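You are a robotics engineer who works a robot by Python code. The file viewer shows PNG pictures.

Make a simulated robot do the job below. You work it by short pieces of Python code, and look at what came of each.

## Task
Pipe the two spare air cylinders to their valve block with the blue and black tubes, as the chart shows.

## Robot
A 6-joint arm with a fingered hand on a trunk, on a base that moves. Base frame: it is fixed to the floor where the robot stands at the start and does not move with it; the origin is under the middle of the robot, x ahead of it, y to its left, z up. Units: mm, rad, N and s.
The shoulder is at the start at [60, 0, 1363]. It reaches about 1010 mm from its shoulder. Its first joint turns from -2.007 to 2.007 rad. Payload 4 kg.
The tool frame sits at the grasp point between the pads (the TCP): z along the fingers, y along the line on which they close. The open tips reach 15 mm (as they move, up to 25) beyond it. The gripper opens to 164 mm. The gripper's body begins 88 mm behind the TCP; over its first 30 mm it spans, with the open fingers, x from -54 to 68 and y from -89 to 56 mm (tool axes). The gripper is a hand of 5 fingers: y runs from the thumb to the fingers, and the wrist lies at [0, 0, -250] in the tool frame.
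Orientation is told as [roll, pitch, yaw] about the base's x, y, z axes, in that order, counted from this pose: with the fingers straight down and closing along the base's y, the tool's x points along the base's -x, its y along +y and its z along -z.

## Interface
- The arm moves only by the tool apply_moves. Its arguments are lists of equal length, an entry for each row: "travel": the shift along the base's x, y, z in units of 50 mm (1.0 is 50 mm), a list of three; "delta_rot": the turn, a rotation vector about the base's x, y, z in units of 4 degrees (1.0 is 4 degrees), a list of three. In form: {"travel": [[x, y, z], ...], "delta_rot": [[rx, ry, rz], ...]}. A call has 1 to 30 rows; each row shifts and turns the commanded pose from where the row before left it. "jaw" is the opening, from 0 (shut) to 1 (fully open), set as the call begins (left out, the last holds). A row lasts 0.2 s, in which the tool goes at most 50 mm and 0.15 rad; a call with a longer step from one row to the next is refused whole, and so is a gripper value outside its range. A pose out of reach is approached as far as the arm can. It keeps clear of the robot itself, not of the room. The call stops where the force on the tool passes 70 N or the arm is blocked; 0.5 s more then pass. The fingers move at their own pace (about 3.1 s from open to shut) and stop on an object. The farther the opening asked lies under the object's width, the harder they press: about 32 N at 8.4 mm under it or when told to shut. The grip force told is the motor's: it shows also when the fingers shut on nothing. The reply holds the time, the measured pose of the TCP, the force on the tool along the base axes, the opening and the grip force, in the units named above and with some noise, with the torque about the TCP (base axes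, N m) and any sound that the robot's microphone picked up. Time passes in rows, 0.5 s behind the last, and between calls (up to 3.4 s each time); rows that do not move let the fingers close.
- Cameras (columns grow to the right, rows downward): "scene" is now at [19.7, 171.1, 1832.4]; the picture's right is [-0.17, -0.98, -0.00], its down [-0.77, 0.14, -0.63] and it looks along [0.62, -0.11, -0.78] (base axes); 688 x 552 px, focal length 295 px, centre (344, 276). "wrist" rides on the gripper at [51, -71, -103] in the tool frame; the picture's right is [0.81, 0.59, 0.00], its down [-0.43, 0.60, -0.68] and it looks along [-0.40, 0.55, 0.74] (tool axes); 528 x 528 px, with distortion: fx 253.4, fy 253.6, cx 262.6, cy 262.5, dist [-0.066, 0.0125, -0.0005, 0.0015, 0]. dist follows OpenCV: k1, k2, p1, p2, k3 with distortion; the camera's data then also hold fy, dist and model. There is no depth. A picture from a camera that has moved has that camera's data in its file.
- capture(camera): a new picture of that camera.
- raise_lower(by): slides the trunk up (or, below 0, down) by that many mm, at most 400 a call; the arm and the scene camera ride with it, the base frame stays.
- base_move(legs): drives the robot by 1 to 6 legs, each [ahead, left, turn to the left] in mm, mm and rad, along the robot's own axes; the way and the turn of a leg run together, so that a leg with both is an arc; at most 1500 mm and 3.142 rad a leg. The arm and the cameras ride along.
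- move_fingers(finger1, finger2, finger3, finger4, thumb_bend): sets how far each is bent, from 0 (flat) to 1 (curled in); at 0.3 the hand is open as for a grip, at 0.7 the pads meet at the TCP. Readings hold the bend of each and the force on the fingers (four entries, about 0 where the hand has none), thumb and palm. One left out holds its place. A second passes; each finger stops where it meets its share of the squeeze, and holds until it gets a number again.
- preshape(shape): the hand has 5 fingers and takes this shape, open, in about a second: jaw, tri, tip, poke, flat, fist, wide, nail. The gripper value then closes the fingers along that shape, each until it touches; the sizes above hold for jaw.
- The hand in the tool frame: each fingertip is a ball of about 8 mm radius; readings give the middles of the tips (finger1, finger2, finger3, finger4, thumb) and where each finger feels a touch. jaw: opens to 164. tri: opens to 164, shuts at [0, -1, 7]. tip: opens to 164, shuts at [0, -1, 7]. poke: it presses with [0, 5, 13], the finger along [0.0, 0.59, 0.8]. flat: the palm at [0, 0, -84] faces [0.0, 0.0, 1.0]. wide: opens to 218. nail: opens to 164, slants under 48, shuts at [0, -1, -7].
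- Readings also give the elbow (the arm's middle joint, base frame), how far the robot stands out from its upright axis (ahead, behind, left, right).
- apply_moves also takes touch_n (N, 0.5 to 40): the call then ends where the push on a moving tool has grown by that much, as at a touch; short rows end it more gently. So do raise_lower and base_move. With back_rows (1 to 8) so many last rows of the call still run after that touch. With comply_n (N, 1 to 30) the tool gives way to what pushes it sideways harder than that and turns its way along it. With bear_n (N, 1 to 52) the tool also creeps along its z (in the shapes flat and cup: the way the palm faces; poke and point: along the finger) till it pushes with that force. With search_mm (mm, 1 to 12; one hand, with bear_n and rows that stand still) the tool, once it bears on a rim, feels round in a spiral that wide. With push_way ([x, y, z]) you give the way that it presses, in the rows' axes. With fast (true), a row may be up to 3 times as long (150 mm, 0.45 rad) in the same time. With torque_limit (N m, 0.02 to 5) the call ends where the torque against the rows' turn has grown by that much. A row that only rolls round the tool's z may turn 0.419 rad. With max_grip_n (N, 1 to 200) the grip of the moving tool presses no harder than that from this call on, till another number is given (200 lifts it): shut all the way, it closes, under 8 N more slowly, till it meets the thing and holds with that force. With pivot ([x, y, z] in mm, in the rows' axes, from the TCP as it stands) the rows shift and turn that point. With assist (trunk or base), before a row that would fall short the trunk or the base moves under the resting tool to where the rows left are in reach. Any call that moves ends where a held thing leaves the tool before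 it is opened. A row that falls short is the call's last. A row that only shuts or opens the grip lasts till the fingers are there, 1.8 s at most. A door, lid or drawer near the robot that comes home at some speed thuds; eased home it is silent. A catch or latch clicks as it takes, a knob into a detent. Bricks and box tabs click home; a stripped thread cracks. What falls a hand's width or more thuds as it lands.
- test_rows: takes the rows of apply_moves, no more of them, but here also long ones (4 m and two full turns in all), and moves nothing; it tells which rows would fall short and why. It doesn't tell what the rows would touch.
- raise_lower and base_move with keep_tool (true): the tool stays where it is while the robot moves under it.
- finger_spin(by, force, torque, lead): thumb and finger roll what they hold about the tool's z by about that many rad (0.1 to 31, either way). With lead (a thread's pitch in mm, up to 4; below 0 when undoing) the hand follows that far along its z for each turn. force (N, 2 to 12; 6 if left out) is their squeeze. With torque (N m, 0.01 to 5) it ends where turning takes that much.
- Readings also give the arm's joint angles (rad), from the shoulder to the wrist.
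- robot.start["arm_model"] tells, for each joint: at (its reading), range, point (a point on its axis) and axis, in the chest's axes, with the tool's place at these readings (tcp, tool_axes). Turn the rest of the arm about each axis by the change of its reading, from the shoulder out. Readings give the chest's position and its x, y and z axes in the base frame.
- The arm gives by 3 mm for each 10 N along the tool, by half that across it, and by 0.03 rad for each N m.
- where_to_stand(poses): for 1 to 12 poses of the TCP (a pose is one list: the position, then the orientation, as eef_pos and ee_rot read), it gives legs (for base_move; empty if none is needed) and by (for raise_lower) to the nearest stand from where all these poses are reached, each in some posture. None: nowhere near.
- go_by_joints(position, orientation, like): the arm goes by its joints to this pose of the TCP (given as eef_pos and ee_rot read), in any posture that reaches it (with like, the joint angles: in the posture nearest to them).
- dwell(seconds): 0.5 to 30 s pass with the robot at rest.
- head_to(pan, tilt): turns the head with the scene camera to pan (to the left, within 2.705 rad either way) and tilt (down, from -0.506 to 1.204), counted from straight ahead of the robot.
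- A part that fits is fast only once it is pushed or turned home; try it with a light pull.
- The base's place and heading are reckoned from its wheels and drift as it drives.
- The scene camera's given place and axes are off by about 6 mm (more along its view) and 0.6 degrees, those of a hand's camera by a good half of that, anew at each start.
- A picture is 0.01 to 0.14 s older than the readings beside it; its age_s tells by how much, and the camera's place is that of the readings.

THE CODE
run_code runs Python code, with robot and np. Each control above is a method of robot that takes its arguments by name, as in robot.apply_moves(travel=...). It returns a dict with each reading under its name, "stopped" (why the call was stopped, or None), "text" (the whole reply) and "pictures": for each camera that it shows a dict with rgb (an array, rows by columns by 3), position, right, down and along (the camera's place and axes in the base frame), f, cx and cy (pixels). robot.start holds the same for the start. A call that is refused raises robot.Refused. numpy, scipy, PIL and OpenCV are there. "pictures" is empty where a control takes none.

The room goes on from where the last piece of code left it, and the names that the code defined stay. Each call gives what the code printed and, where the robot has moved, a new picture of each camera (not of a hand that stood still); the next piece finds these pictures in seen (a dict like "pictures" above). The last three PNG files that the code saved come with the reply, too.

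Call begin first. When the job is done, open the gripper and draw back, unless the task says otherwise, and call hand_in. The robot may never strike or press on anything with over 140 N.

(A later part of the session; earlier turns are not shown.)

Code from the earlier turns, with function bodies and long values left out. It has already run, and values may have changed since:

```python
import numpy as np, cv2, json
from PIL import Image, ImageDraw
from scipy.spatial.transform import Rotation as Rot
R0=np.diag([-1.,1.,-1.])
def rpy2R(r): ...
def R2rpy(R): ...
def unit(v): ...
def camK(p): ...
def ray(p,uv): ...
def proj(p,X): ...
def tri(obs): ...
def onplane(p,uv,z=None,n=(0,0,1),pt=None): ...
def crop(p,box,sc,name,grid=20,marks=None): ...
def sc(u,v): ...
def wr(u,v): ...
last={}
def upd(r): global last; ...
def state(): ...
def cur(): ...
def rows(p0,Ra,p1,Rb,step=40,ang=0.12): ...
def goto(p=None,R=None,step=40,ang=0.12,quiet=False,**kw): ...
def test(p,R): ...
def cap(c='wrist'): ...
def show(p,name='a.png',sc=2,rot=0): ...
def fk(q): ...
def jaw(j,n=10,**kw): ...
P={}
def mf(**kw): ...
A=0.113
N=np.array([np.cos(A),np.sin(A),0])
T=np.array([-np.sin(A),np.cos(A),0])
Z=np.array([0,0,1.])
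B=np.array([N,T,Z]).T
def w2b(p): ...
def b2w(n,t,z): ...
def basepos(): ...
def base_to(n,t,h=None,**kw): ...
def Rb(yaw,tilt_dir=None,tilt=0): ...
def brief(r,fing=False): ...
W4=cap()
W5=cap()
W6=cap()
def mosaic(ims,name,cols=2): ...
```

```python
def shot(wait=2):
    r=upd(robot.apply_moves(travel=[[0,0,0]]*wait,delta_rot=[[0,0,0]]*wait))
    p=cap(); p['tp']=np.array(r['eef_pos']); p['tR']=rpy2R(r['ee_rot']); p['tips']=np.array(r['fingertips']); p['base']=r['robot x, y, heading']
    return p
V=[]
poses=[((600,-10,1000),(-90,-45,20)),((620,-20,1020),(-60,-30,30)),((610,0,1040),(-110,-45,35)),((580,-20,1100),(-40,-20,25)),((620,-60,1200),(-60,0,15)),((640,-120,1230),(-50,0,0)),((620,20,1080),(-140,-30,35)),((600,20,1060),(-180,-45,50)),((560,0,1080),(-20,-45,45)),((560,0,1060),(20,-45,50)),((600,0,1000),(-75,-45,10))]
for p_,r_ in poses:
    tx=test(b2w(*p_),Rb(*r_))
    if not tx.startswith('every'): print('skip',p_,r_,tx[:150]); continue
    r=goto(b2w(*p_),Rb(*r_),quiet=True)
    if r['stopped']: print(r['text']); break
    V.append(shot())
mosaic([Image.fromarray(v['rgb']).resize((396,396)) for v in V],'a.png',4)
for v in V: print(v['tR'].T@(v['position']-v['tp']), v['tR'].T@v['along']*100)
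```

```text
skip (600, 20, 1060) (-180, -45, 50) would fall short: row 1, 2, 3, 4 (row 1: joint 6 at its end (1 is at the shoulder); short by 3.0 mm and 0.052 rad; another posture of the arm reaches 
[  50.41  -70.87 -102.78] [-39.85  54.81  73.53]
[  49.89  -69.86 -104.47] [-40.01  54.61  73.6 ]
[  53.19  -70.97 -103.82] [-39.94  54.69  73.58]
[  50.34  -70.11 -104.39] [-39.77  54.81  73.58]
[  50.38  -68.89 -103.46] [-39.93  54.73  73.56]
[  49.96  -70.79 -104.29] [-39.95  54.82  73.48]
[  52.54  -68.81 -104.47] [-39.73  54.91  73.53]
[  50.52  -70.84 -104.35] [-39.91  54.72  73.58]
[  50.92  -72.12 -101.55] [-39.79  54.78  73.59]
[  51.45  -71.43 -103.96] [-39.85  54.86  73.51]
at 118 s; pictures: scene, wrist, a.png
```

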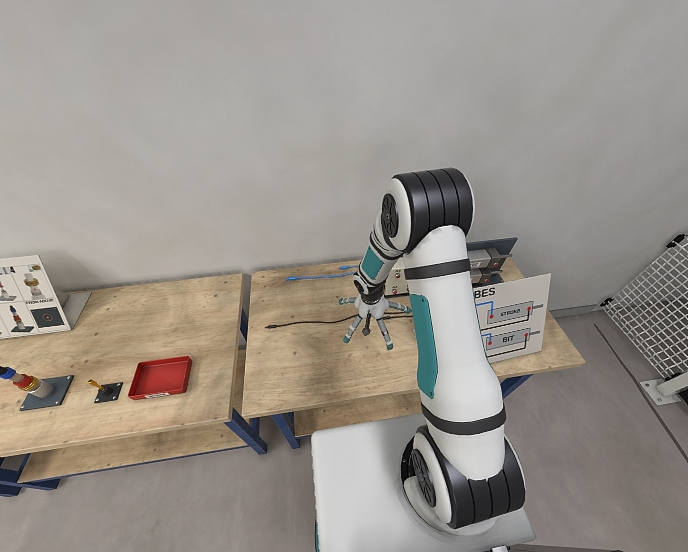

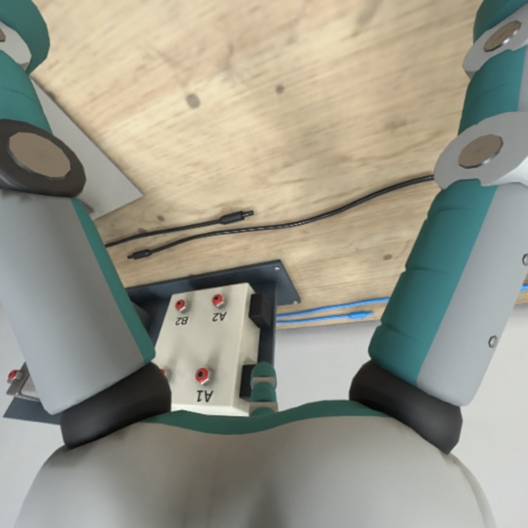

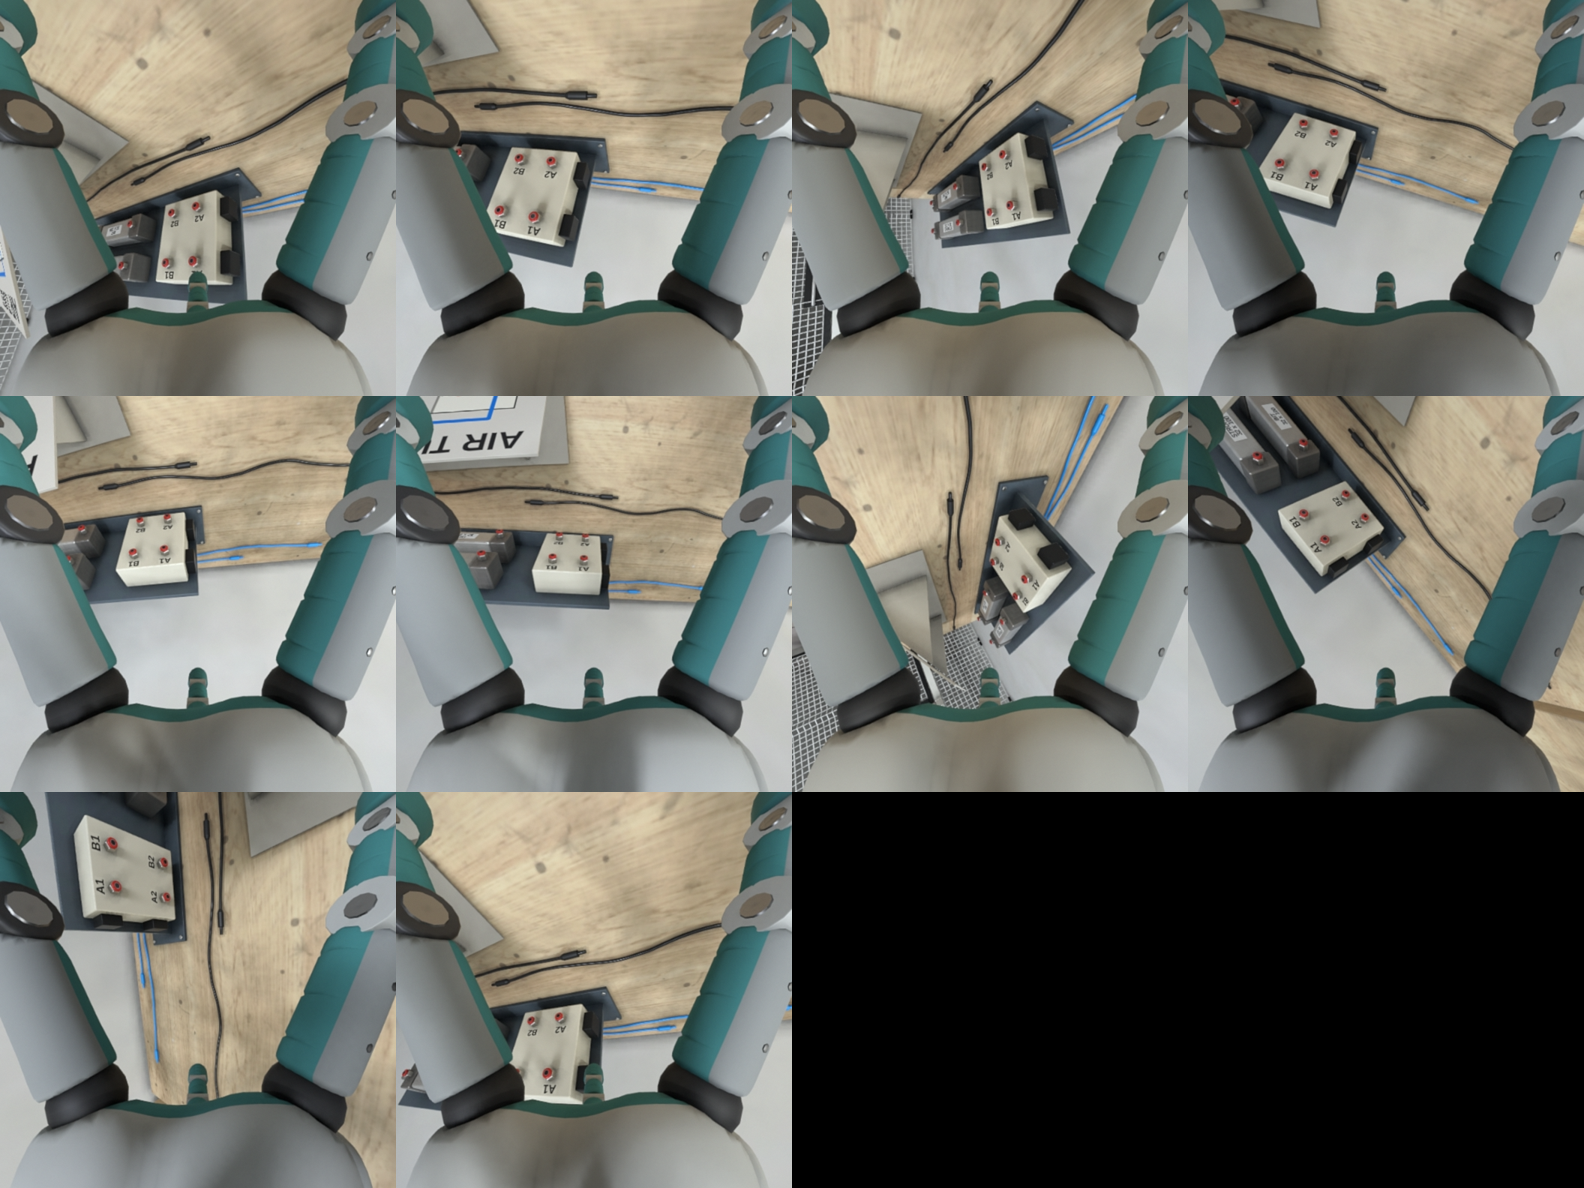

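```python
from scipy import ndimage as ndi
from scipy.optimize import least_squares
def find_hole(p,uv,rad=9,dbg=None):
    im=p['rgb'].astype(float);u,v=int(round(uv[0])),int(round(uv[1]));h=rad+8
    if u-h<0 or v-h<0 or u+h>=im.shape[1] or v+h>=im.shape[0]: return None
    S=4
    w=cv2.resize(im[v-h:v+h+1,u-h:u+h+1],None,fx=S,fy=S,interpolation=cv2.INTER_CUBIC)
    red=(w[...,0]-np.maximum(w[...,1],w[...,2]))
    m=(red>0.35*w[...,0])&(red>25)
    lab,n=ndi.label(m)
    if n==0: return None
    best=None
    for i in range(1,n+1):
        mm=lab==i
        if mm.sum()<15*S*S: continue
        cy,cx=ndi.center_of_mass(mm);d=np.hypot(cx/S-h,cy/S-h)
        if d<rad and (best is None or d<best[0]): best=(d,mm)
    if best is None: return None
    pts=np.argwhere(best[1])[:,::-1].astype(np.int32);hull=np.zeros(m.shape,np.uint8);cv2.fillConvexPoly(hull,cv2.convexHull(pts),1)
    hull=ndi.binary_erosion(hull,iterations=2)
    Rr=w[...,0];lo=Rr[hull].min();hi=np.percentile(Rr[hull],70)
    if lo>0.6*hi: return None
    th=lo+0.5*(hi-lo)
    dm=hull&(Rr<th);lab,n=ndi.label(dm);iy,ix=np.unravel_index(np.argmin(np.where(hull,Rr,999)),Rr.shape)
    wt=np.where(lab==lab[iy,ix],th-Rr,0)
    cy,cx=ndi.center_of_mass(wt)
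    return np.array([u-h+(cx+0.5)/S-0.5,v-h+(cy+0.5)/S-0.5])
PORT={k:P[k][0].copy() for k in ('A1','B1','A2','B2','Sc','Sr','Bc','Br')}
VV=V+[W4,W5,W6]
obs=[];ims=[]
for i,v in enumerate(VV):
    for k,X in PORT.items():
        c,_=ray(v,(262,262));dirv=unit(c-X)
        if dirv@(-N)<0.4 or (X-c)@v['along']<50: continue
        uv=proj(v,X);h=find_hole(v,uv)
        if h is not None:
            obs.append((i,k,h)); u,w_=int(h[0]),int(h[1])
            im=crop(v,(u-10,w_-10,u+11,w_+11),6,None,0,h);ImageDraw.Draw(im).text((2,2),f'{len(obs)-1} {i}{k}',fill=(0,0,255));ims.append(im)
mosaic(ims,'a.png',10);print(len(obs))
```

```text
54
at 118 s; pictures: a.png
```

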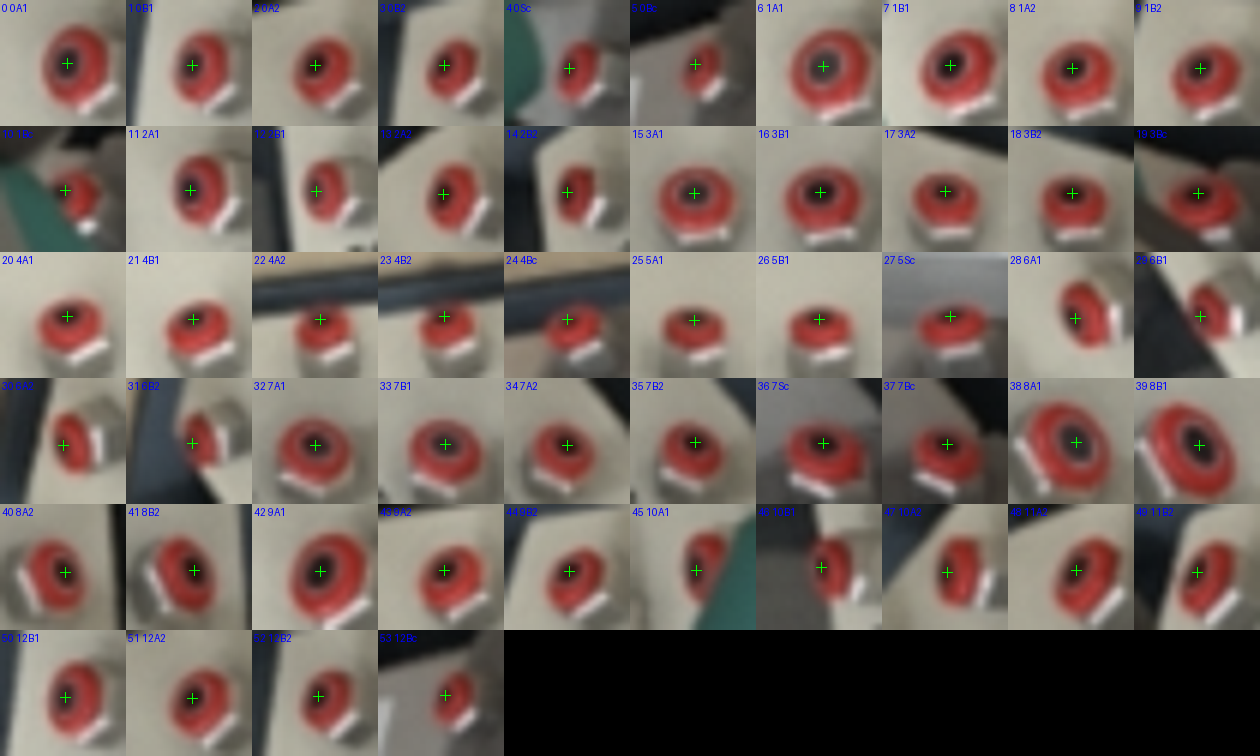

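```python
obs=[o for j,o in enumerate(obs) if j not in (10,45)]
keys=['A1','B1','A2','B2','Sc','Bc']
def corr(p,x):
    K,d,Rc,c=camK(p)
    q=dict(p);Rn=Rot.from_rotvec(x[3:6]).as_matrix()@Rc
    q['position']=c+Rc.T@x[:3];q['right'],q['down'],q['along']=Rn
    return q
def res(x,use=True):
    cams=[corr(v,x) for v in VV];out=[]
    for i,k,h in obs:
        out+=list(proj(cams[i],x[6+3*keys.index(k):9+3*keys.index(k)])-h)
    return np.r_[out,x[:3]/3*0.3,x[3:6]/0.006*0.3]
x0=np.r_[np.zeros(6),np.concatenate([PORT[k] for k in keys])]
sol=least_squares(res,x0,x_scale=np.r_[1,1,1,.003,.003,.003,np.ones(18)],loss='soft_l1',f_scale=0.5)
print(sol.x[:3],np.degrees(sol.x[3:6]),'rms',np.sqrt(np.mean(sol.fun[:-6]**2)))
for j,k in enumerate(keys): print(k,w2b(sol.x[6+3*j:9+3*j]))
f=sol.fun[:-6].reshape(-1,2)
for i in range(len(VV)): print(i,np.array([f[j] for j,o in enumerate(obs) if o[0]==i]).round(1).tolist())
J=sol.jac;C=np.linalg.inv(J.T@J)*0.3**2;print(np.sqrt(np.diag(C))[:9])
```

```text
[ 3.76  0.34 -3.18] [-0.24  0.76 -0.54] rms 0.36273537178210763
A1 [ 745.29 -130.66 1021.58]
B1 [ 744.45 -190.76 1021.54]
A2 [ 745.07 -130.57  926.17]
B2 [ 743.75 -190.38  926.59]
Sc [ 742.98 -328.69 1021.61]
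Bc [ 742.09 -327.25  927.12]
0 [[0.1, 0.4], [0.1, 0.3], [0.3, 0.4], [0.2, 0.4], [0.3, 0.4], [0.1, 0.8]]
1 [[0.3, -0.4], [0.6, -0.4], [0.4, -0.3], [0.5, -0.1]]
2 [[-0.4, 0.4], [-0.3, 0.3], [-0.3, 0.6], [-0.3, 0.7]]
3 [[-0.7, -0.5], [-0.6, -0.6], [-0.4, -0.5], [-0.3, -0.5], [-0.2, -0.3]]
4 [[-0.1, 0.3], [-0.1, 0.0], [0.2, 0.4], [0.2, 0.1], [0.5, 0.2]]
5 [[0.2, 0.0], [0.3, -0.1], [0.0, -0.0]]
6 [[-0.3, -0.1], [0.2, -0.0], [-0.3, -0.0], [-0.2, 0.1]]
7 [[0.0, -0.3], [0.2, -0.3], [0.0, -0.4], [0.2, -0.3], [0.1, -0.3], [0.3, -0.2]]
8 [[-0.9, 0.4], [-0.9, 0.4], [-0.4, 0.2], [-0.4, 0.1]]
9 [[0.3, -0.2], [0.5, -0.0], [0.5, 0.0]]
10 [[0.2, 0.8], [-0.2, 0.2]]
11 [[0.2, 0.0], [0.0, 0.1]]
12 [[-0.2, -0.7], [-0.2, -0.5], [-0.1, -0.4], [-0.0, -0.0]]
[0.73 0.68 0.34 0.   0.   0.   0.4  0.29 0.35]
at 118 s; pictures: none, as the robot has not moved
```

```python
def res2(x):
    r=res(x); return np.r_[r,x[0]/0.3]
sol2=least_squares(res2,sol.x,x_scale=np.r_[1,1,1,.003,.003,.003,np.ones(18)],loss='linear')
print(sol2.x[:3],np.degrees(sol2.x[3:6]),'rms',np.sqrt(np.mean(sol2.fun[:-7]**2)))
for j,k in enumerate(keys): print(k,w2b(sol2.x[6+3*j:9+3*j]))
upd(robot.preshape(shape='tri')); jaw(0.15,15)
v=shot()
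tw=v['tp']+v['tips']@v['tR'].T
print(v['tips'])
mosaic([crop(v,(190,170,350,330),5,None,20,proj(v,tw)),crop(v,(190,170,350,330),5,None,20,proj(corr(v,sol.x),tw))],'a.png')
```

```text
[ 0.09  0.37 -3.51] [-0.26  0.11 -0.43] rms 0.41144397521898884
A1 [ 745.14 -130.36 1021.69]
B1 [ 744.97 -190.34 1021.57]
A2 [ 745.43 -130.52  925.97]
B2 [ 744.38 -190.17  926.49]
Sc [ 744.26 -327.7  1021.33]
Bc [ 744.28 -327.05  926.4 ]
[[ 109.5  -34.7   -8.3]
 [  12.1   16.4    6.5]
 [ -12.    15.3    5.7]
 [-110.5  -35.8   -8.6]
 [   0.3  -21.4    7.1]]
at 126 s; pictures: scene, wrist, a.png
```

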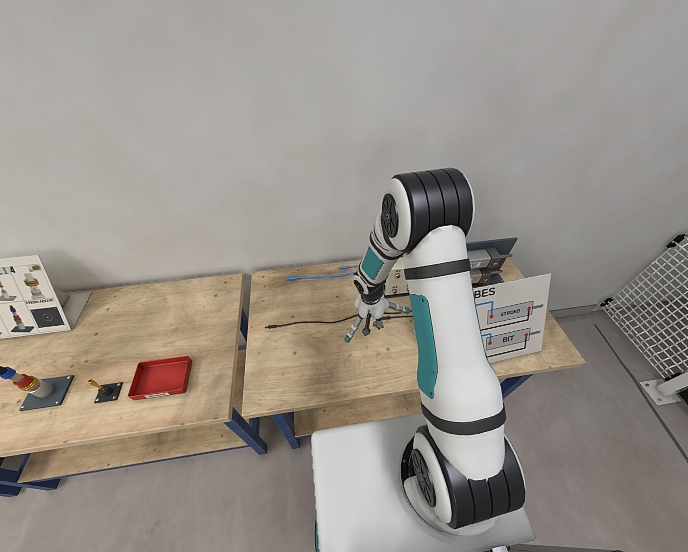

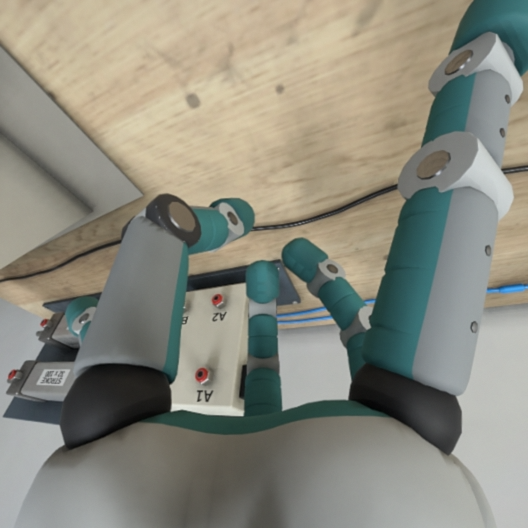

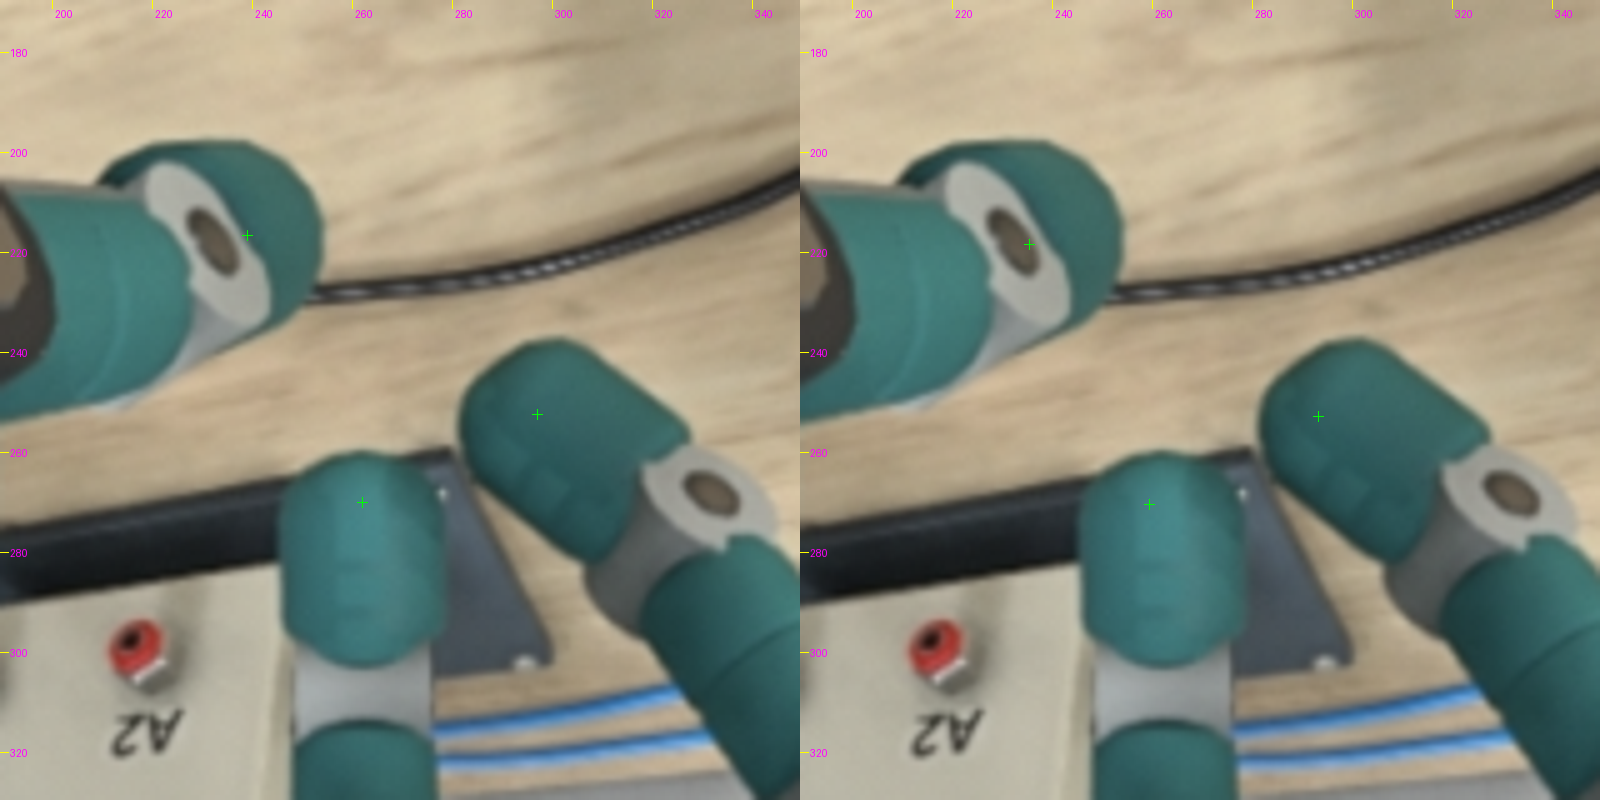

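```python
CX=sol2.x[:6].copy()
for j,k in enumerate(keys): PORT[k]=sol2.x[6+3*j:9+3*j].copy()
C=lambda p: corr(p,CX)
c5,c6=C(W5),C(W6)
tipe=tri([(c5,(219.8,248.2)),(c6,(277.3,198.8))]);sf=tri([(c5,(210.8,254.2)),(c6,(267,203.6))]);sr=tri([(c5,(193.5,264.8)),(c6,(249.5,211.3))]);se=tri([(c5,(189.3,267.3)),(c6,(245,213.3))])
for n_,x in (('tip',tipe),('sleeve front',sf),('sleeve rear',sr),('taper end',se)): print(n_,w2b(x[0]),x[1])
d=np.linalg.norm(sf[0]-c6['position']);print('dia',10.3*d/253,'tube',4.8*d/253)
print('knot',w2b(tri([(c5,wr(822,750)),(c6,wr(687,850)),(C(W4),wr(601,814))])[0]))
print('block BL',w2b(tri([(c5,wr(578,400)),(c6,wr(479,520)),(C(W4),wr(248,709))])[0]))
print('block BR',w2b(tri([(c5,wr(717,342)),(c6,wr(618,484))])[0]))
print('plate FL',w2b(tri([(c5,wr(510,467)),(c6,wr(419,581)),(C(W4),wr(205,814))])[0]))
for nm,uv in (('TR',(644,272)),('TL',(479,263))): print(nm,w2b(onplane(c6,wr(*uv),n=N,pt=b2w(760,0,0))))
print('chart base BL',w2b(onplane(c6,wr(722,650),860)),w2b(onplane(C(W4),wr(497,693),860)),'FL',w2b(onplane(C(W4),wr(732,678),860)),'far back',w2b(onplane(C(W4),wr(493,531),860)))
print('far end of black 2',w2b(onplane(C(W4),wr(480,509),865)),w2b(onplane(c5,wr(1040,289),865)))
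# tool-frame camera
Rct=np.mean([v['tR'].T@np.array([v['right'],v['down'],v['along']]).T for v in V],0);U_,_,Vt=np.linalg.svd(Rct);Rct=U_@Vt
pct=np.mean([v['tR'].T@(v['position']-v['tp']) for v in V],0)
TC=dict(V[0]);TC['position']=pct;TC['right'],TC['down'],TC['along']=Rct.T;TC=C(TC);print(TC['position'],TC['along'])
def infinger(uv,az,off):
    a=np.radians(az);nn=np.array([-np.sin(a),np.cos(a),0]);s_=np.sign(nn@TC['position'])
    X=onplane(TC,uv,n=nn,pt=nn*s_*off);return round(X@[np.cos(a),np.sin(a),0],1),round(X[2],1)
print('f4 curled PIP',infinger((196,321),198,9),'DIP',infinger((267,300),198,8))
print('f2 PIP',infinger((357,317),54,9),'DIP',infinger((313,265),54,8))
print('thumb PIP',infinger((187,221),270,10),'DIP',infinger((236,220),270,8))
print('f1 0.9 PIP',infinger((305,251),-18,9),'DIP',infinger((256,273),-18,8))
```

```text
tip [677.2  -54.66 860.85] [0.4, 0.4]
sleeve front [677.88 -68.88 860.13] [0.5, 0.5]
sleeve rear [676.27 -93.35 861.8 ] [0.1, 0.1]
taper end [675.98 -99.93 861.97] [0.1, 0.1]
dia 11.813719279148373 tube 5.505422576690504
knot [551.9  -59.81 850.75]
block BL [761.88 -94.84 897.14]
block BR [ 755.22 -218.4   900.18]
plate FL [774.86 -54.27 856.09]
TR [ 760.   -222.21 1052.14]
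TL [ 760.    -92.34 1051.6 ]
chart base BL [ 611.4  -164.68  860.  ] [ 616.45 -161.88  860.  ] FL [ 434.59 -175.92  860.  ] far back [ 646.63 -563.6   860.  ]
far end of black 2 [ 676.03 -673.12  865.  ] [ 668.71 -686.6   865.  ]
[  52.27  -72.12 -106.59] [-0.4   0.54  0.74]
f4 curled PIP (np.float64(27.0), np.float64(-45.3)) DIP (np.float64(-4.0), np.float64(-41.2))
f2 PIP (np.float64(40.5), np.float64(-41.0)) DIP (np.float64(24.2), np.float64(-11.3))
thumb PIP (np.float64(52.2), np.float64(-43.3)) DIP (np.float64(30.8), np.float64(-14.4))
f1 0.9 PIP (np.float64(36.1), np.float64(-41.3)) DIP (np.float64(5.3), np.float64(-25.8))
at 126 s; pictures: none, as the robot has not moved
```

```python
def axis_tool(al,th):
    al,th=np.radians([al,th]);return np.array([np.cos(th)*np.cos(al),np.cos(th)*np.sin(al),np.sin(th)])
def Rgrip(d,al,th,roll=0,a=None):
    """sleeve axis (tool) -> d (world); roll>0 puts the wrist to the left when looking along d"""
    if a is None: a=axis_tool(al,th)
    a=unit(a);b=unit(np.array([0,0,1.])-a[2]*a);d=unit(d)
    dn=unit(-Z+d[2]*d);left=np.cross(d,dn)
    bw=np.cos(np.radians(roll))*dn-np.sin(np.radians(roll))*left
    return np.array([d,bw,np.cross(d,bw)]).T@np.array([a,b,np.cross(a,b)])
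def mf(show_=False,**kw):
    r=upd(robot.move_fingers(**kw))
    if show_: print(r['bend'],r['finger forces'],r['fingertips'])
    return r
def tuck(first,second):
    mf(finger2=0.45,finger3=0.45,thumb_bend=0.45,**{first:1.0,second:0.3})
    for _ in range(4):
        r=mf(**{first:1.0})
        if r['bend'][int(first[-1])-1]>0.97: break
    for _ in range(3): r=mf(**{second:0.9})
    return r
goto(b2w(620,150,1020),Rb(-90))
R=Rgrip(T,0,15)
goto(b2w(700,350,960),R)
tuck('finger1','finger4'); mf(True,finger2=0.62,finger3=0.62,thumb_bend=0.62); mf(True,finger2=0.62)
v=shot(); show(v,'a.png',2)
```

```text
pos(b) [ 616.   148.9 1022.4] F(b) [ 0.   0.2 -0.2] T [ 0.02 -0.03  0.01] stop None q [-0.29  0.75  0.    1.83 -0.01  0.55  0.3 ]
pos(b) [704.8 352.9 957.3] F(b) [0.9 0.6 0.1] T [ 0.    0.   -0.03] stop None q [-0.45  1.18  0.    1.19  0.38  0.69  0.17]
[1.0, 0.61, 0.62, 0.87, 0.62] [0.0, 0.1, 0.0, 0.0, 0.0, 0.0] [[-19.8, 8.0, -47.8], [15.7, 20.0, 6.9], [-14.4, 19.7, 7.6], [14.2, 4.2, -22.3], [0.1, -26.0, 6.4]]
[1.0, 0.62, 0.62, 0.87, 0.62] [0.0, 0.0, 0.0, 0.0, 0.1, 0.0] [[-19.8, 8.0, -47.8], [13.8, 19.9, 7.0], [-13.7, 20.3, 7.0], [14.2, 4.2, -22.3], [0.1, -26.0, 6.4]]
at 140 s; pictures: scene, wrist, a.png
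```

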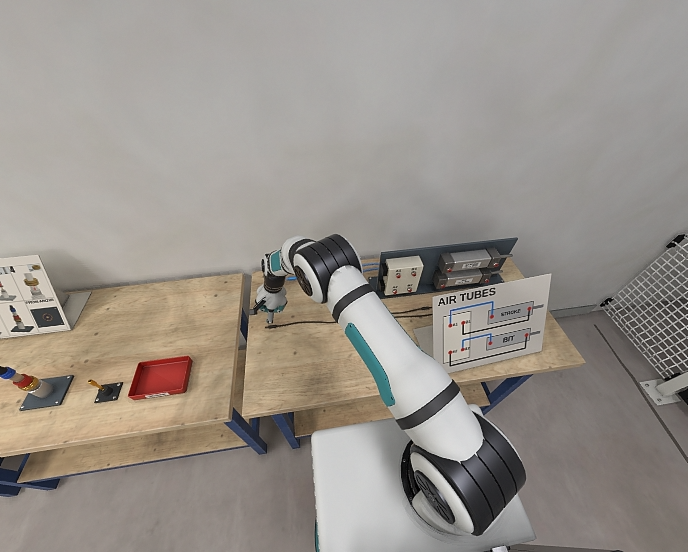

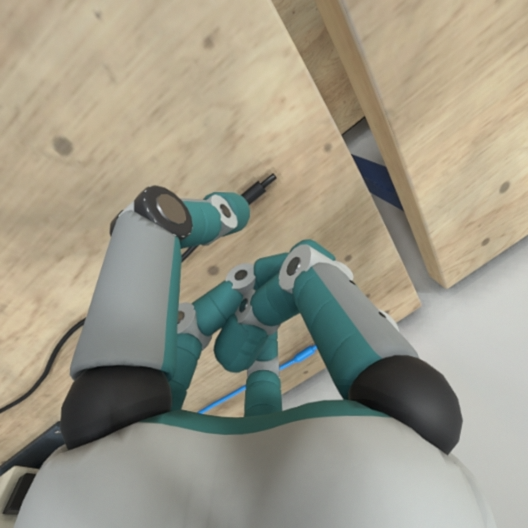

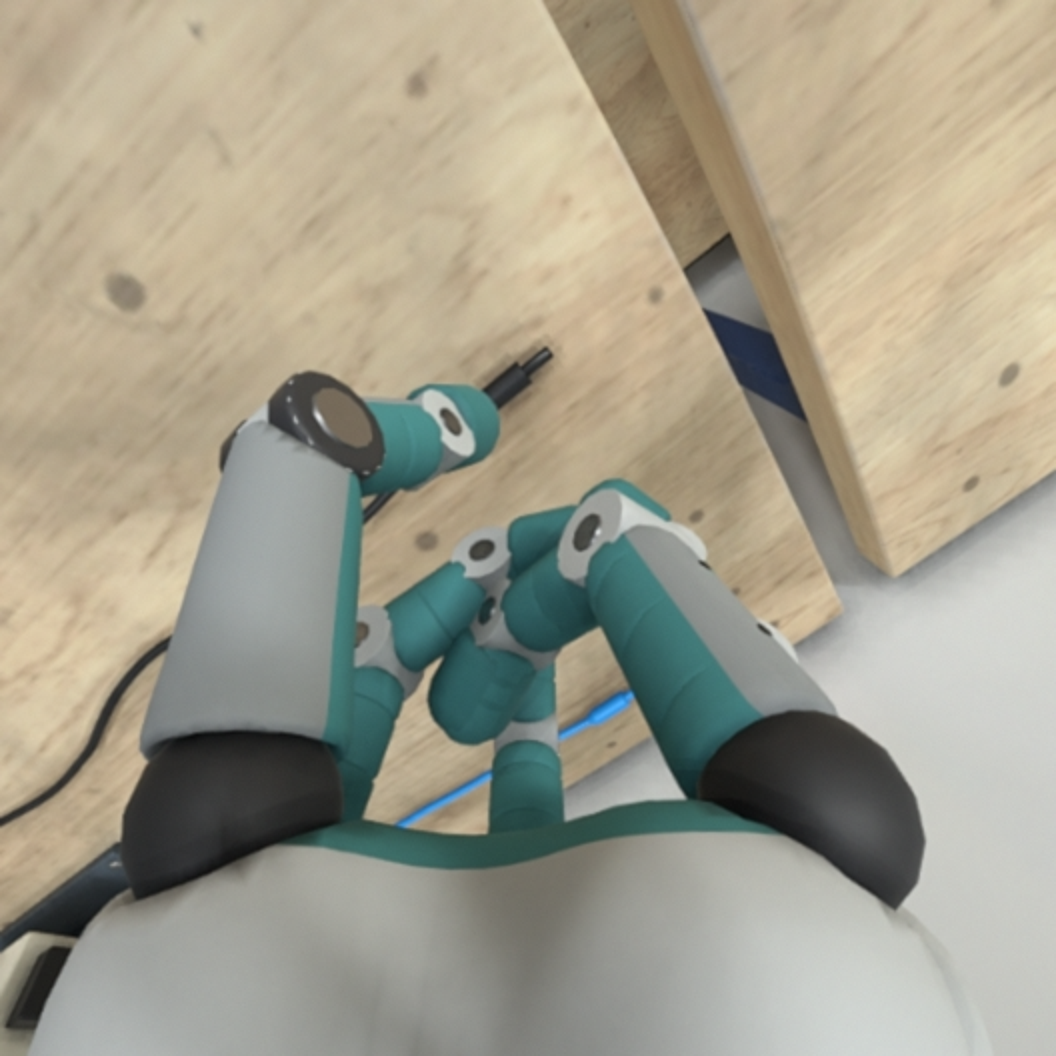

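```python
ZR=[[0,0,0]]
def goto(p=None,R=None,step=40,ang=0.12,quiet=False,settle=3,fix=True,**kw):
    p0,Ra=cur()
    if p is None: p=p0
    if R is None: R=Ra
    t,w=rows(p0,Ra,p,R,step,ang); t=t+ZR*settle; w=w+ZR*settle
    for i in range(0,len(t),30):
        r=upd(robot.apply_moves(travel=t[i:i+30],delta_rot=w[i:i+30],**kw))
        if r['stopped'] or 'out of reach' in r['text']:
            brief(r); return r
    if fix and settle:
        p0,Ra=cur()
        if np.linalg.norm(p0-p)>1.5 or np.linalg.norm(Rot.from_matrix(R@Ra.T).as_rotvec())>0.008:
            t,w=rows(p0,Ra,p,R,step,ang); r=upd(robot.apply_moves(travel=t+ZR*3,delta_rot=w+ZR*3,**kw))
    if not quiet: brief(r)
    return r
def move(d,n=1,settle=3,quiet=False,**kw):
    d=np.array(d,float)
    r=upd(robot.apply_moves(travel=[list(d/n/50)]*n+ZR*settle,delta_rot=ZR*(n+settle),**kw))
    if not quiet: brief(r)
    return r
def tipsw(r=None):
    r=r or last
    return np.array(r['eef_pos'])+np.array(r['fingertips'])@rpy2R(r['ee_rot']).T
mf(True,finger4=0.93);mf(True,finger4=0.93)
goto(b2w(660,350,890),R)
r=move([0,0,-30],n=30,settle=0,touch_n=2.0)
print(r['text']);print(tipsw()[:,2])
r=upd(robot.dwell(seconds=1));brief(r,True);print(tipsw()[:,2])
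move([0,0,25])
v=shot(); show(v,'a.png',2)
```

```text
[1.0, 0.62, 0.62, 0.88, 0.62] [0.0, 0.0, 0.0, 0.1, 0.1, 0.0] [[-21.0, 7.5, -49.9], [13.8, 19.9, 7.0], [-13.7, 20.3, 7.0], [14.2, 5.2, -24.8], [0.1, -26.0, 6.4]]
[1.0, 0.62, 0.62, 0.88, 0.62] [0.0, 0.1, 0.0, 0.1, 0.1, 0.0] [[-21.0, 7.5, -49.9], [13.8, 19.9, 7.0], [-13.7, 20.3, 7.0], [14.2, 5.2, -24.8], [0.1, -26.0, 6.4]]
pos(b) [659.5 352.3 890.8] F(b) [ 0.1 -0.1 -0.1] T [ 0.01 -0.03 -0.02] stop None q [-0.48  1.23  0.    1.3   0.47  0.53  0.08]
pos(b) [658.4 351.7 869. ] F(b) [-0.9 -0.2  1.2] T [-0.04 -0.05 -0.03] stop stopped in row 25: the force on the tool changed by as much as was asked; the commanded pose now lies on the row's line, as far along as the tool got q [-0.48  1.28  0.    1.26  0.48  0.52  0.08]
  >> touch: [-, -, [-16.9, 16.1, 16.1], -, -]
clock: 149.2
eef_pos: [614.5, 423.7, 869.0]
ee_rot: [0.002, 0.262, -1.456]
contact_force: [-0.9, -0.3, 1.2]
wrist_torque: [-0.03, -0.05, -0.03]
opening: 53.0
finger_force: 0.3
shape: fingers
bend: [1.0, 0.62, 0.62, 0.88, 0.62]
finger forces: [0.0, 0.0, 1.4, 0.0, 0.0, 0.0]
fingertips: [[-21.0, 7.5, -49.9], [13.8, 19.9, 7.0], [-13.3, 19.8, 5.6], [14.2, 5.2, -24.8], [0.1, -26.0, 6.4]]
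touch: [-, -, [-16.9, 16.1, 16.1], -, -]
joint angles: [-0.485, 1.285, 0.0, 1.26, 0.478, 0.517, 0.075]
elbow: [402.8, 212.3, 1426.3]
joints allow a turn about the tool's z of: [2.793, -2.967]
trunk travel left (down, up): [-891.0, 99.0]
robot x, y, heading: [59.4, 7.8, 0.113]
stands out: [661.0, 349.0, 389.0, 308.0]
chest position: [58.7, 10.8, 1363.2]
chest axes: [[0.9935, 0.1136, -0.0018], [-0.1136, 0.9935, -0.0021], [0.0016, 0.0023, 1.0]]
head pan, tilt: [-0.152, 0.85]
stopped in row 25: the force on the tool changed by as much as was asked; the commanded pose now lies on the row's line, as far along as the tool got
[911.77 865.85 860.18 896.64 862.79]
pos(b) [658.5 351.7 869.2] F(b) [-0.5  0.3  2.4] T [ 0.01 -0.03  0.01] stop None q [-0.48  1.28  0.    1.26  0.48  0.52  0.08]
  bend [1.0, 0.62, 0.62, 0.88, 0.62] ff [0.0, 0.0, 2.1, 0.0, 0.1, 0.1] tips [[-21.0, 7.5, -49.9], [13.8, 19.9, 7.0], [-14.8, 20.1, 6.4], [14.2, 5.2, -24.8], [0.1, -26.0, 6.4]]
  >> touch: [-, -, [-18.3, 16.1, 16.3], -, -]
[911.97 866.05 859.22 896.84 862.99]
pos(b) [659.1 350.3 893.8] F(b) [-0.3 -0.2  0.4] T [-0.   -0.01 -0.01] stop None q [-0.48  1.22  0.    1.31  0.47  0.53  0.09]
at 152 s; pictures: scene, wrist, a.png
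```

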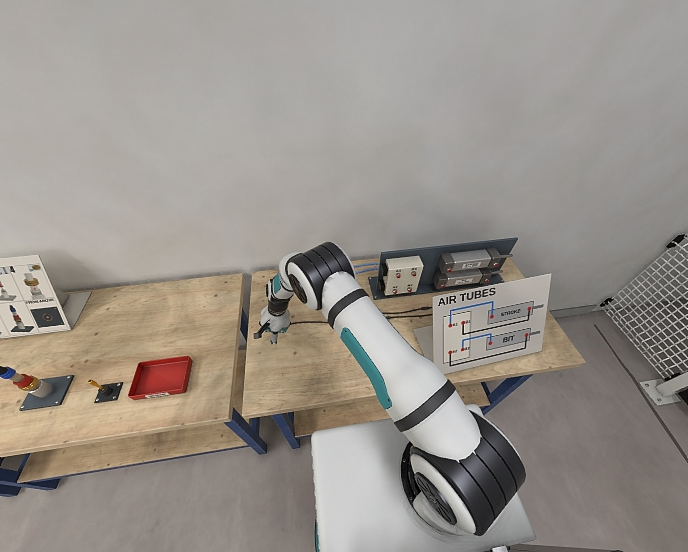

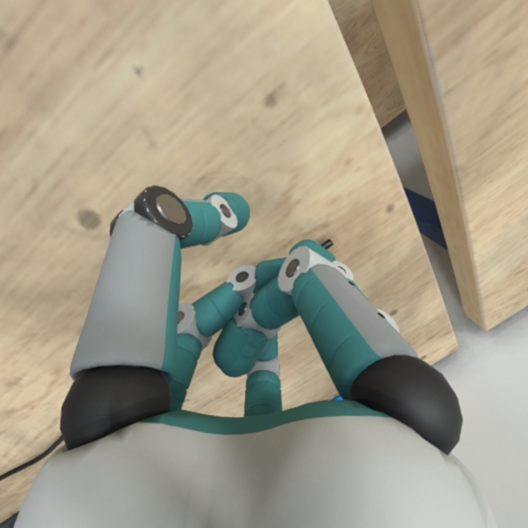

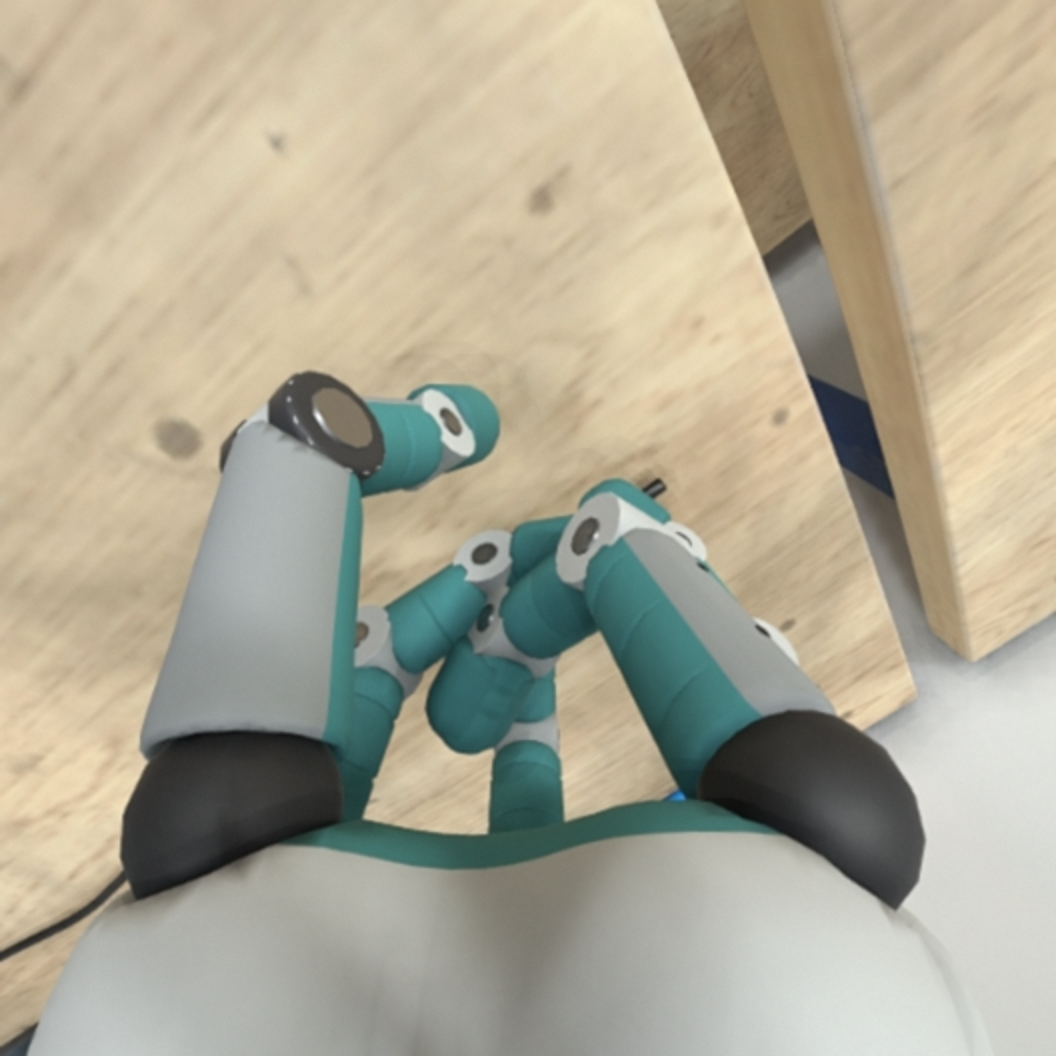

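```python
TZ=850.0
lib3=r'''
def circ(c,a,r,n=20):
    u=unit(np.cross(a,[0.3,0.2,0.9]));w=np.cross(a,u);ph=np.linspace(0,2*np.pi,n,endpoint=False)
    return c+r*(np.outer(np.cos(ph),u)+np.outer(np.sin(ph),w))
GEO=dict(ls=14.5,rs=3.0,lb=25.0,rb=5.8,lt=6.0)
def end_polys(p,F,a,g=None,tail=8):
    """F: centre of the sleeve's front face, a: unit axis toward the tip"""
    g=g or GEO
    parts=[np.vstack([circ(F,a,g['rs']),circ(F+a*g['ls'],a,g['rs'])]),
           np.vstack([circ(F,a,g['rb']),circ(F-a*g['lb'],a,g['rb']),circ(F-a*(g['lb']+g['lt']),a,3.0)])]
    if tail: parts.append(np.vstack([circ(F-a*(g['lb']+g['lt']),a,2.9),circ(F-a*(g['lb']+g['lt']+tail),a,2.9)]))
    return [cv2.convexHull(proj(p,x).astype(np.float32))[:,0] for x in parts]
def sdf(polys,pts):
    out=None
    for P_ in polys:
        e=np.roll(P_,-1,0)-P_;nn=np.c_[e[:,1],-e[:,0]];nn/=np.linalg.norm(nn,axis=1)[:,None]+1e-9
        if ((P_.mean(0)-P_[0])@nn[0])>0: nn=-nn
        d=(pts@nn.T-(P_*nn).sum(1)).max(1)
        out=d if out is None else np.minimum(out,d)
    return out
def score(p,col):
    im=p['rgb'].astype(float);r,g,b=im[...,0],im[...,1],im[...,2]
    teal=(g>1.35*r+4)&(b<1.25*g)&(g>25)
    if col=='k':
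        s=np.clip((np.median(r[:150,170:370])*0.85-r)/(np.median(r[:150,170:370])*0.85-55),0,1)
    else:
        s=np.clip((b-r+35)/140,0,1)
    return s,ndi.binary_dilation(teal,iterations=2)
def draw_end(p,F,a,sc=7,h=42,name=None,extra=None):
    uv=proj(p,F-a*6);box=(int(uv[0])-h,int(uv[1])-h,int(uv[0])+h,int(uv[1])+h)
    im=crop(p,box,sc,None,10,extra);d=ImageDraw.Draw(im)
    for P_ in end_polys(p,F,a,tail=0):
        q=[((u+0.5-box[0])*sc,(v+0.5-box[1])*sc) for u,v in P_];d.line(q+[q[0]],fill=(255,255,0))
    if name: im.save(name)
    return im
def fit_table(ps,F0,hd0,col,search=12,z=None):
    z=TZ+5.8 if z is None else z
    data=[]
    for p in ps:
        s,bad=score(p,col);a=np.array([np.cos(hd0),np.sin(hd0),0]);uv=proj(p,np.r_[F0[:2],z]-a*8)
        yy,xx=np.mgrid[0:528,0:528];m=(np.hypot(xx-uv[0],yy-uv[1])<62)&~bad
        data.append((p,np.c_[xx[m],yy[m]].astype(float),s[m]))
    def cost(x):
        a=np.array([np.cos(x[2]),np.sin(x[2]),0]);c=0
        for p,pts,s in data:
            m=1/(1+np.exp(np.clip(sdf(end_polys(p,np.r_[x[:2],z],a),pts)/0.4,-30,30)))
            c+=(m*(1-2*s)).sum()
        return c
    from scipy.optimize import minimize
    g=np.arange(-search,search+1,4)
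    st=sorted([(cost([F0[0]+i,F0[1]+j,hd0+k]),[F0[0]+i,F0[1]+j,hd0+k]) for i in g for j in g for k in (-0.2,0,0.2)],key=lambda t:t[0])[:3]
    best=None
    for _,x in st:
        x=np.array(x);o=minimize(cost,x,method='Nelder-Mead',options=dict(initial_simplex=np.vstack([x,x+np.diag([2,2,0.08])]),xatol=0.02,fatol=0.1))
        if best is None or o.fun<best.fun: best=o
    x=best.x
    return np.r_[x[:2],z],np.array([np.cos(x[2]),np.sin(x[2]),0])
'''
open('lib3.py','w').write(lib3);exec(lib3)
goto(b2w(728,345,905),R)
v=C(shot())
F,a=fit_table([v],b2w(700,370,0),A+np.pi/2,'k',16)
print(w2b(F),w2b(a))
draw_end(v,F,a,10,42,'a.png')
```

```text
pos(b) [728.6 345.6 904.2] F(b) [-0.1 -0.1 -0.2] T [0.02 0.02 0.02] stop None q [-0.43  1.35  0.    0.99  0.36  0.72  0.16]
[711.24 373.64 855.8 ] [-0.  1.  0.]
at 154 s; pictures: scene, wrist, a.png
```

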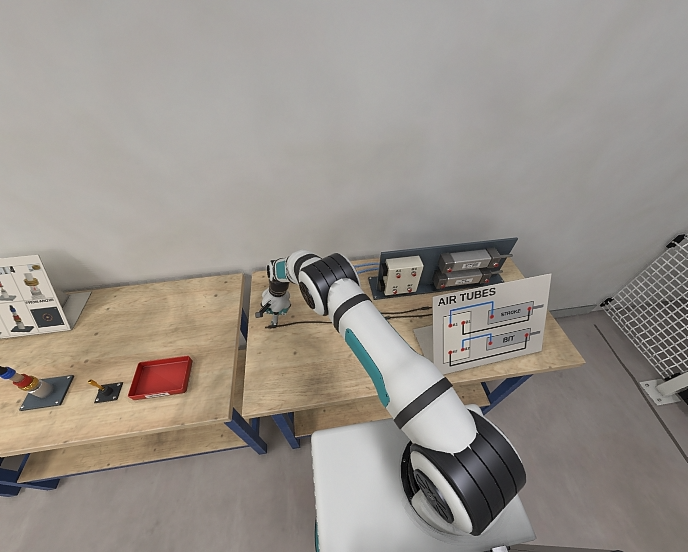

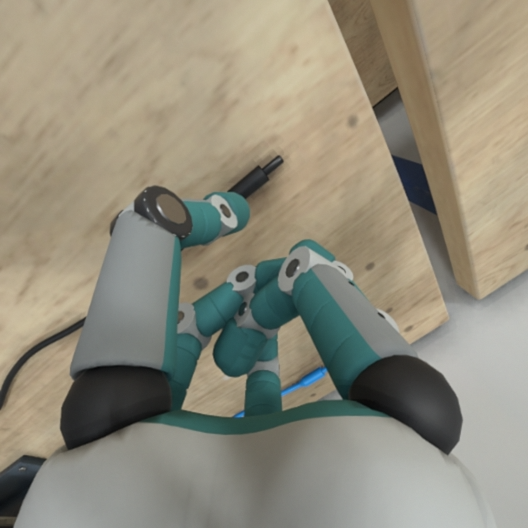

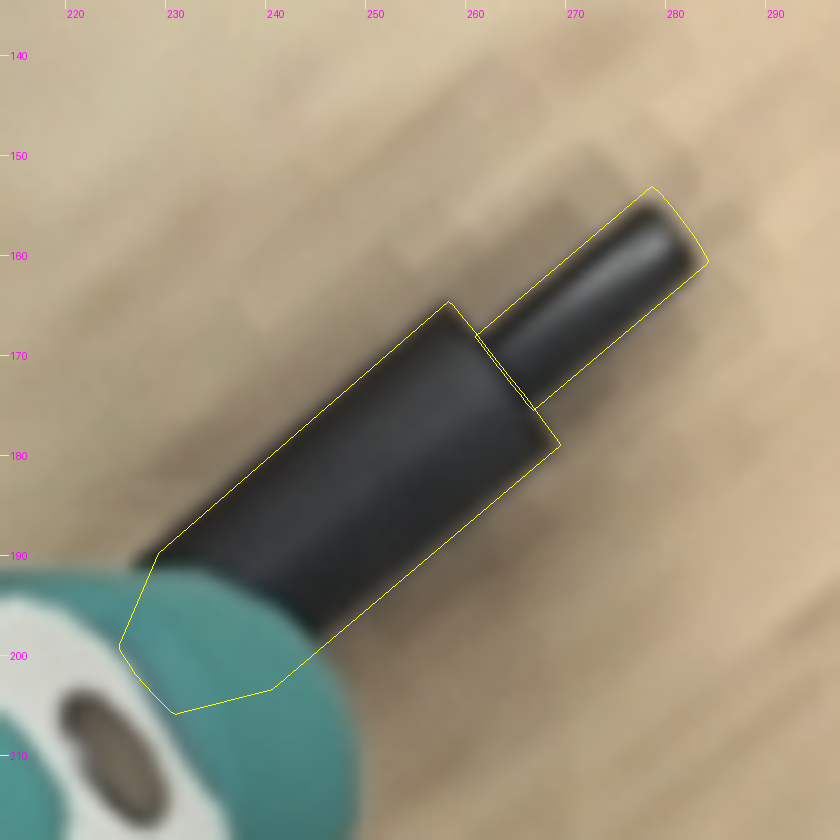

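```python
GEO.update(ls=14.0,lb=27.0,rs=2.9,rb=5.75)
goto(b2w(735,325,900),R,quiet=True)
v2=C(shot())
F,a=fit_table([v,v2],F,np.arctan2(a[1],a[0]),'k',4);print(w2b(F),w2b(a))
i1=draw_end(v2,F,a)
GP=np.array([0,-0.5,7.0])
R=Rgrip(a,0,15)
tgt=F-a*16-R@GP
goto(tgt+[0,0,25],R)
mf(True,finger2=0.63,finger3=0.63,thumb_bend=0.63)
r=move([0,0,-26],n=26,settle=0,touch_n=2.0);brief(r,True)
v3=C(shot());i2=draw_end(v3,F,a)
mosaic([i1,i2],'a.png')
```

```text
[710.93 373.47 855.8 ] [0.01 1.   0.  ]
pos(b) [710.5 355.3 885.3] F(b) [-0.1  0.3  0.2] T [ 0.01 -0.01  0.01] stop None q [-0.45  1.35  0.    1.04  0.39  0.66  0.16]
[1.0, 0.63, 0.63, 0.88, 0.63] [0.0, 0.1, 0.1, 0.0, 0.1, 0.1] [[-21.0, 7.5, -49.9], [12.9, 18.1, 7.2], [-12.6, 18.0, 5.4], [13.2, 4.9, -24.9], [0.6, -23.2, 6.9]]
pos(b) [710.6 355.5 869.8] F(b) [-0.8 -1.4  2.4] T [-0.05 -0.03  0.  ] stop stopped in row 20: the force on the tool changed by as much as was asked; the commanded pose now lies on the row's line, as far along as the tool got q [-0.45  1.4   0.    1.    0.39  0.65  0.16]
  >> touch: [-, -, [-16.2, 14.2, 16.2], -, -]
pos(b) [710.6 355.5 869.8] F(b) [-0.8 -1.4  2.4] T [-0.05 -0.03  0.  ] stop stopped in row 20: the force on the tool changed by as much as was asked; the commanded pose now lies on the row's line, as far along as the tool got q [-0.45  1.4   0.    1.    0.39  0.65  0.16]
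  bend [1.0, 0.63, 0.63, 0.88, 0.63] ff [0.0, 0.1, 2.8, 0.1, 0.0, 0.0] tips [[-21.0, 7.5, -49.9], [12.9, 18.1, 7.2], [-12.9, 17.8, 6.9], [13.2, 4.9, -24.9], [0.6, -23.2, 6.9]]
  >> touch: [-, -, [-16.2, 14.2, 16.2], -, -]
at 165 s; pictures: scene, wrist, a.png
```

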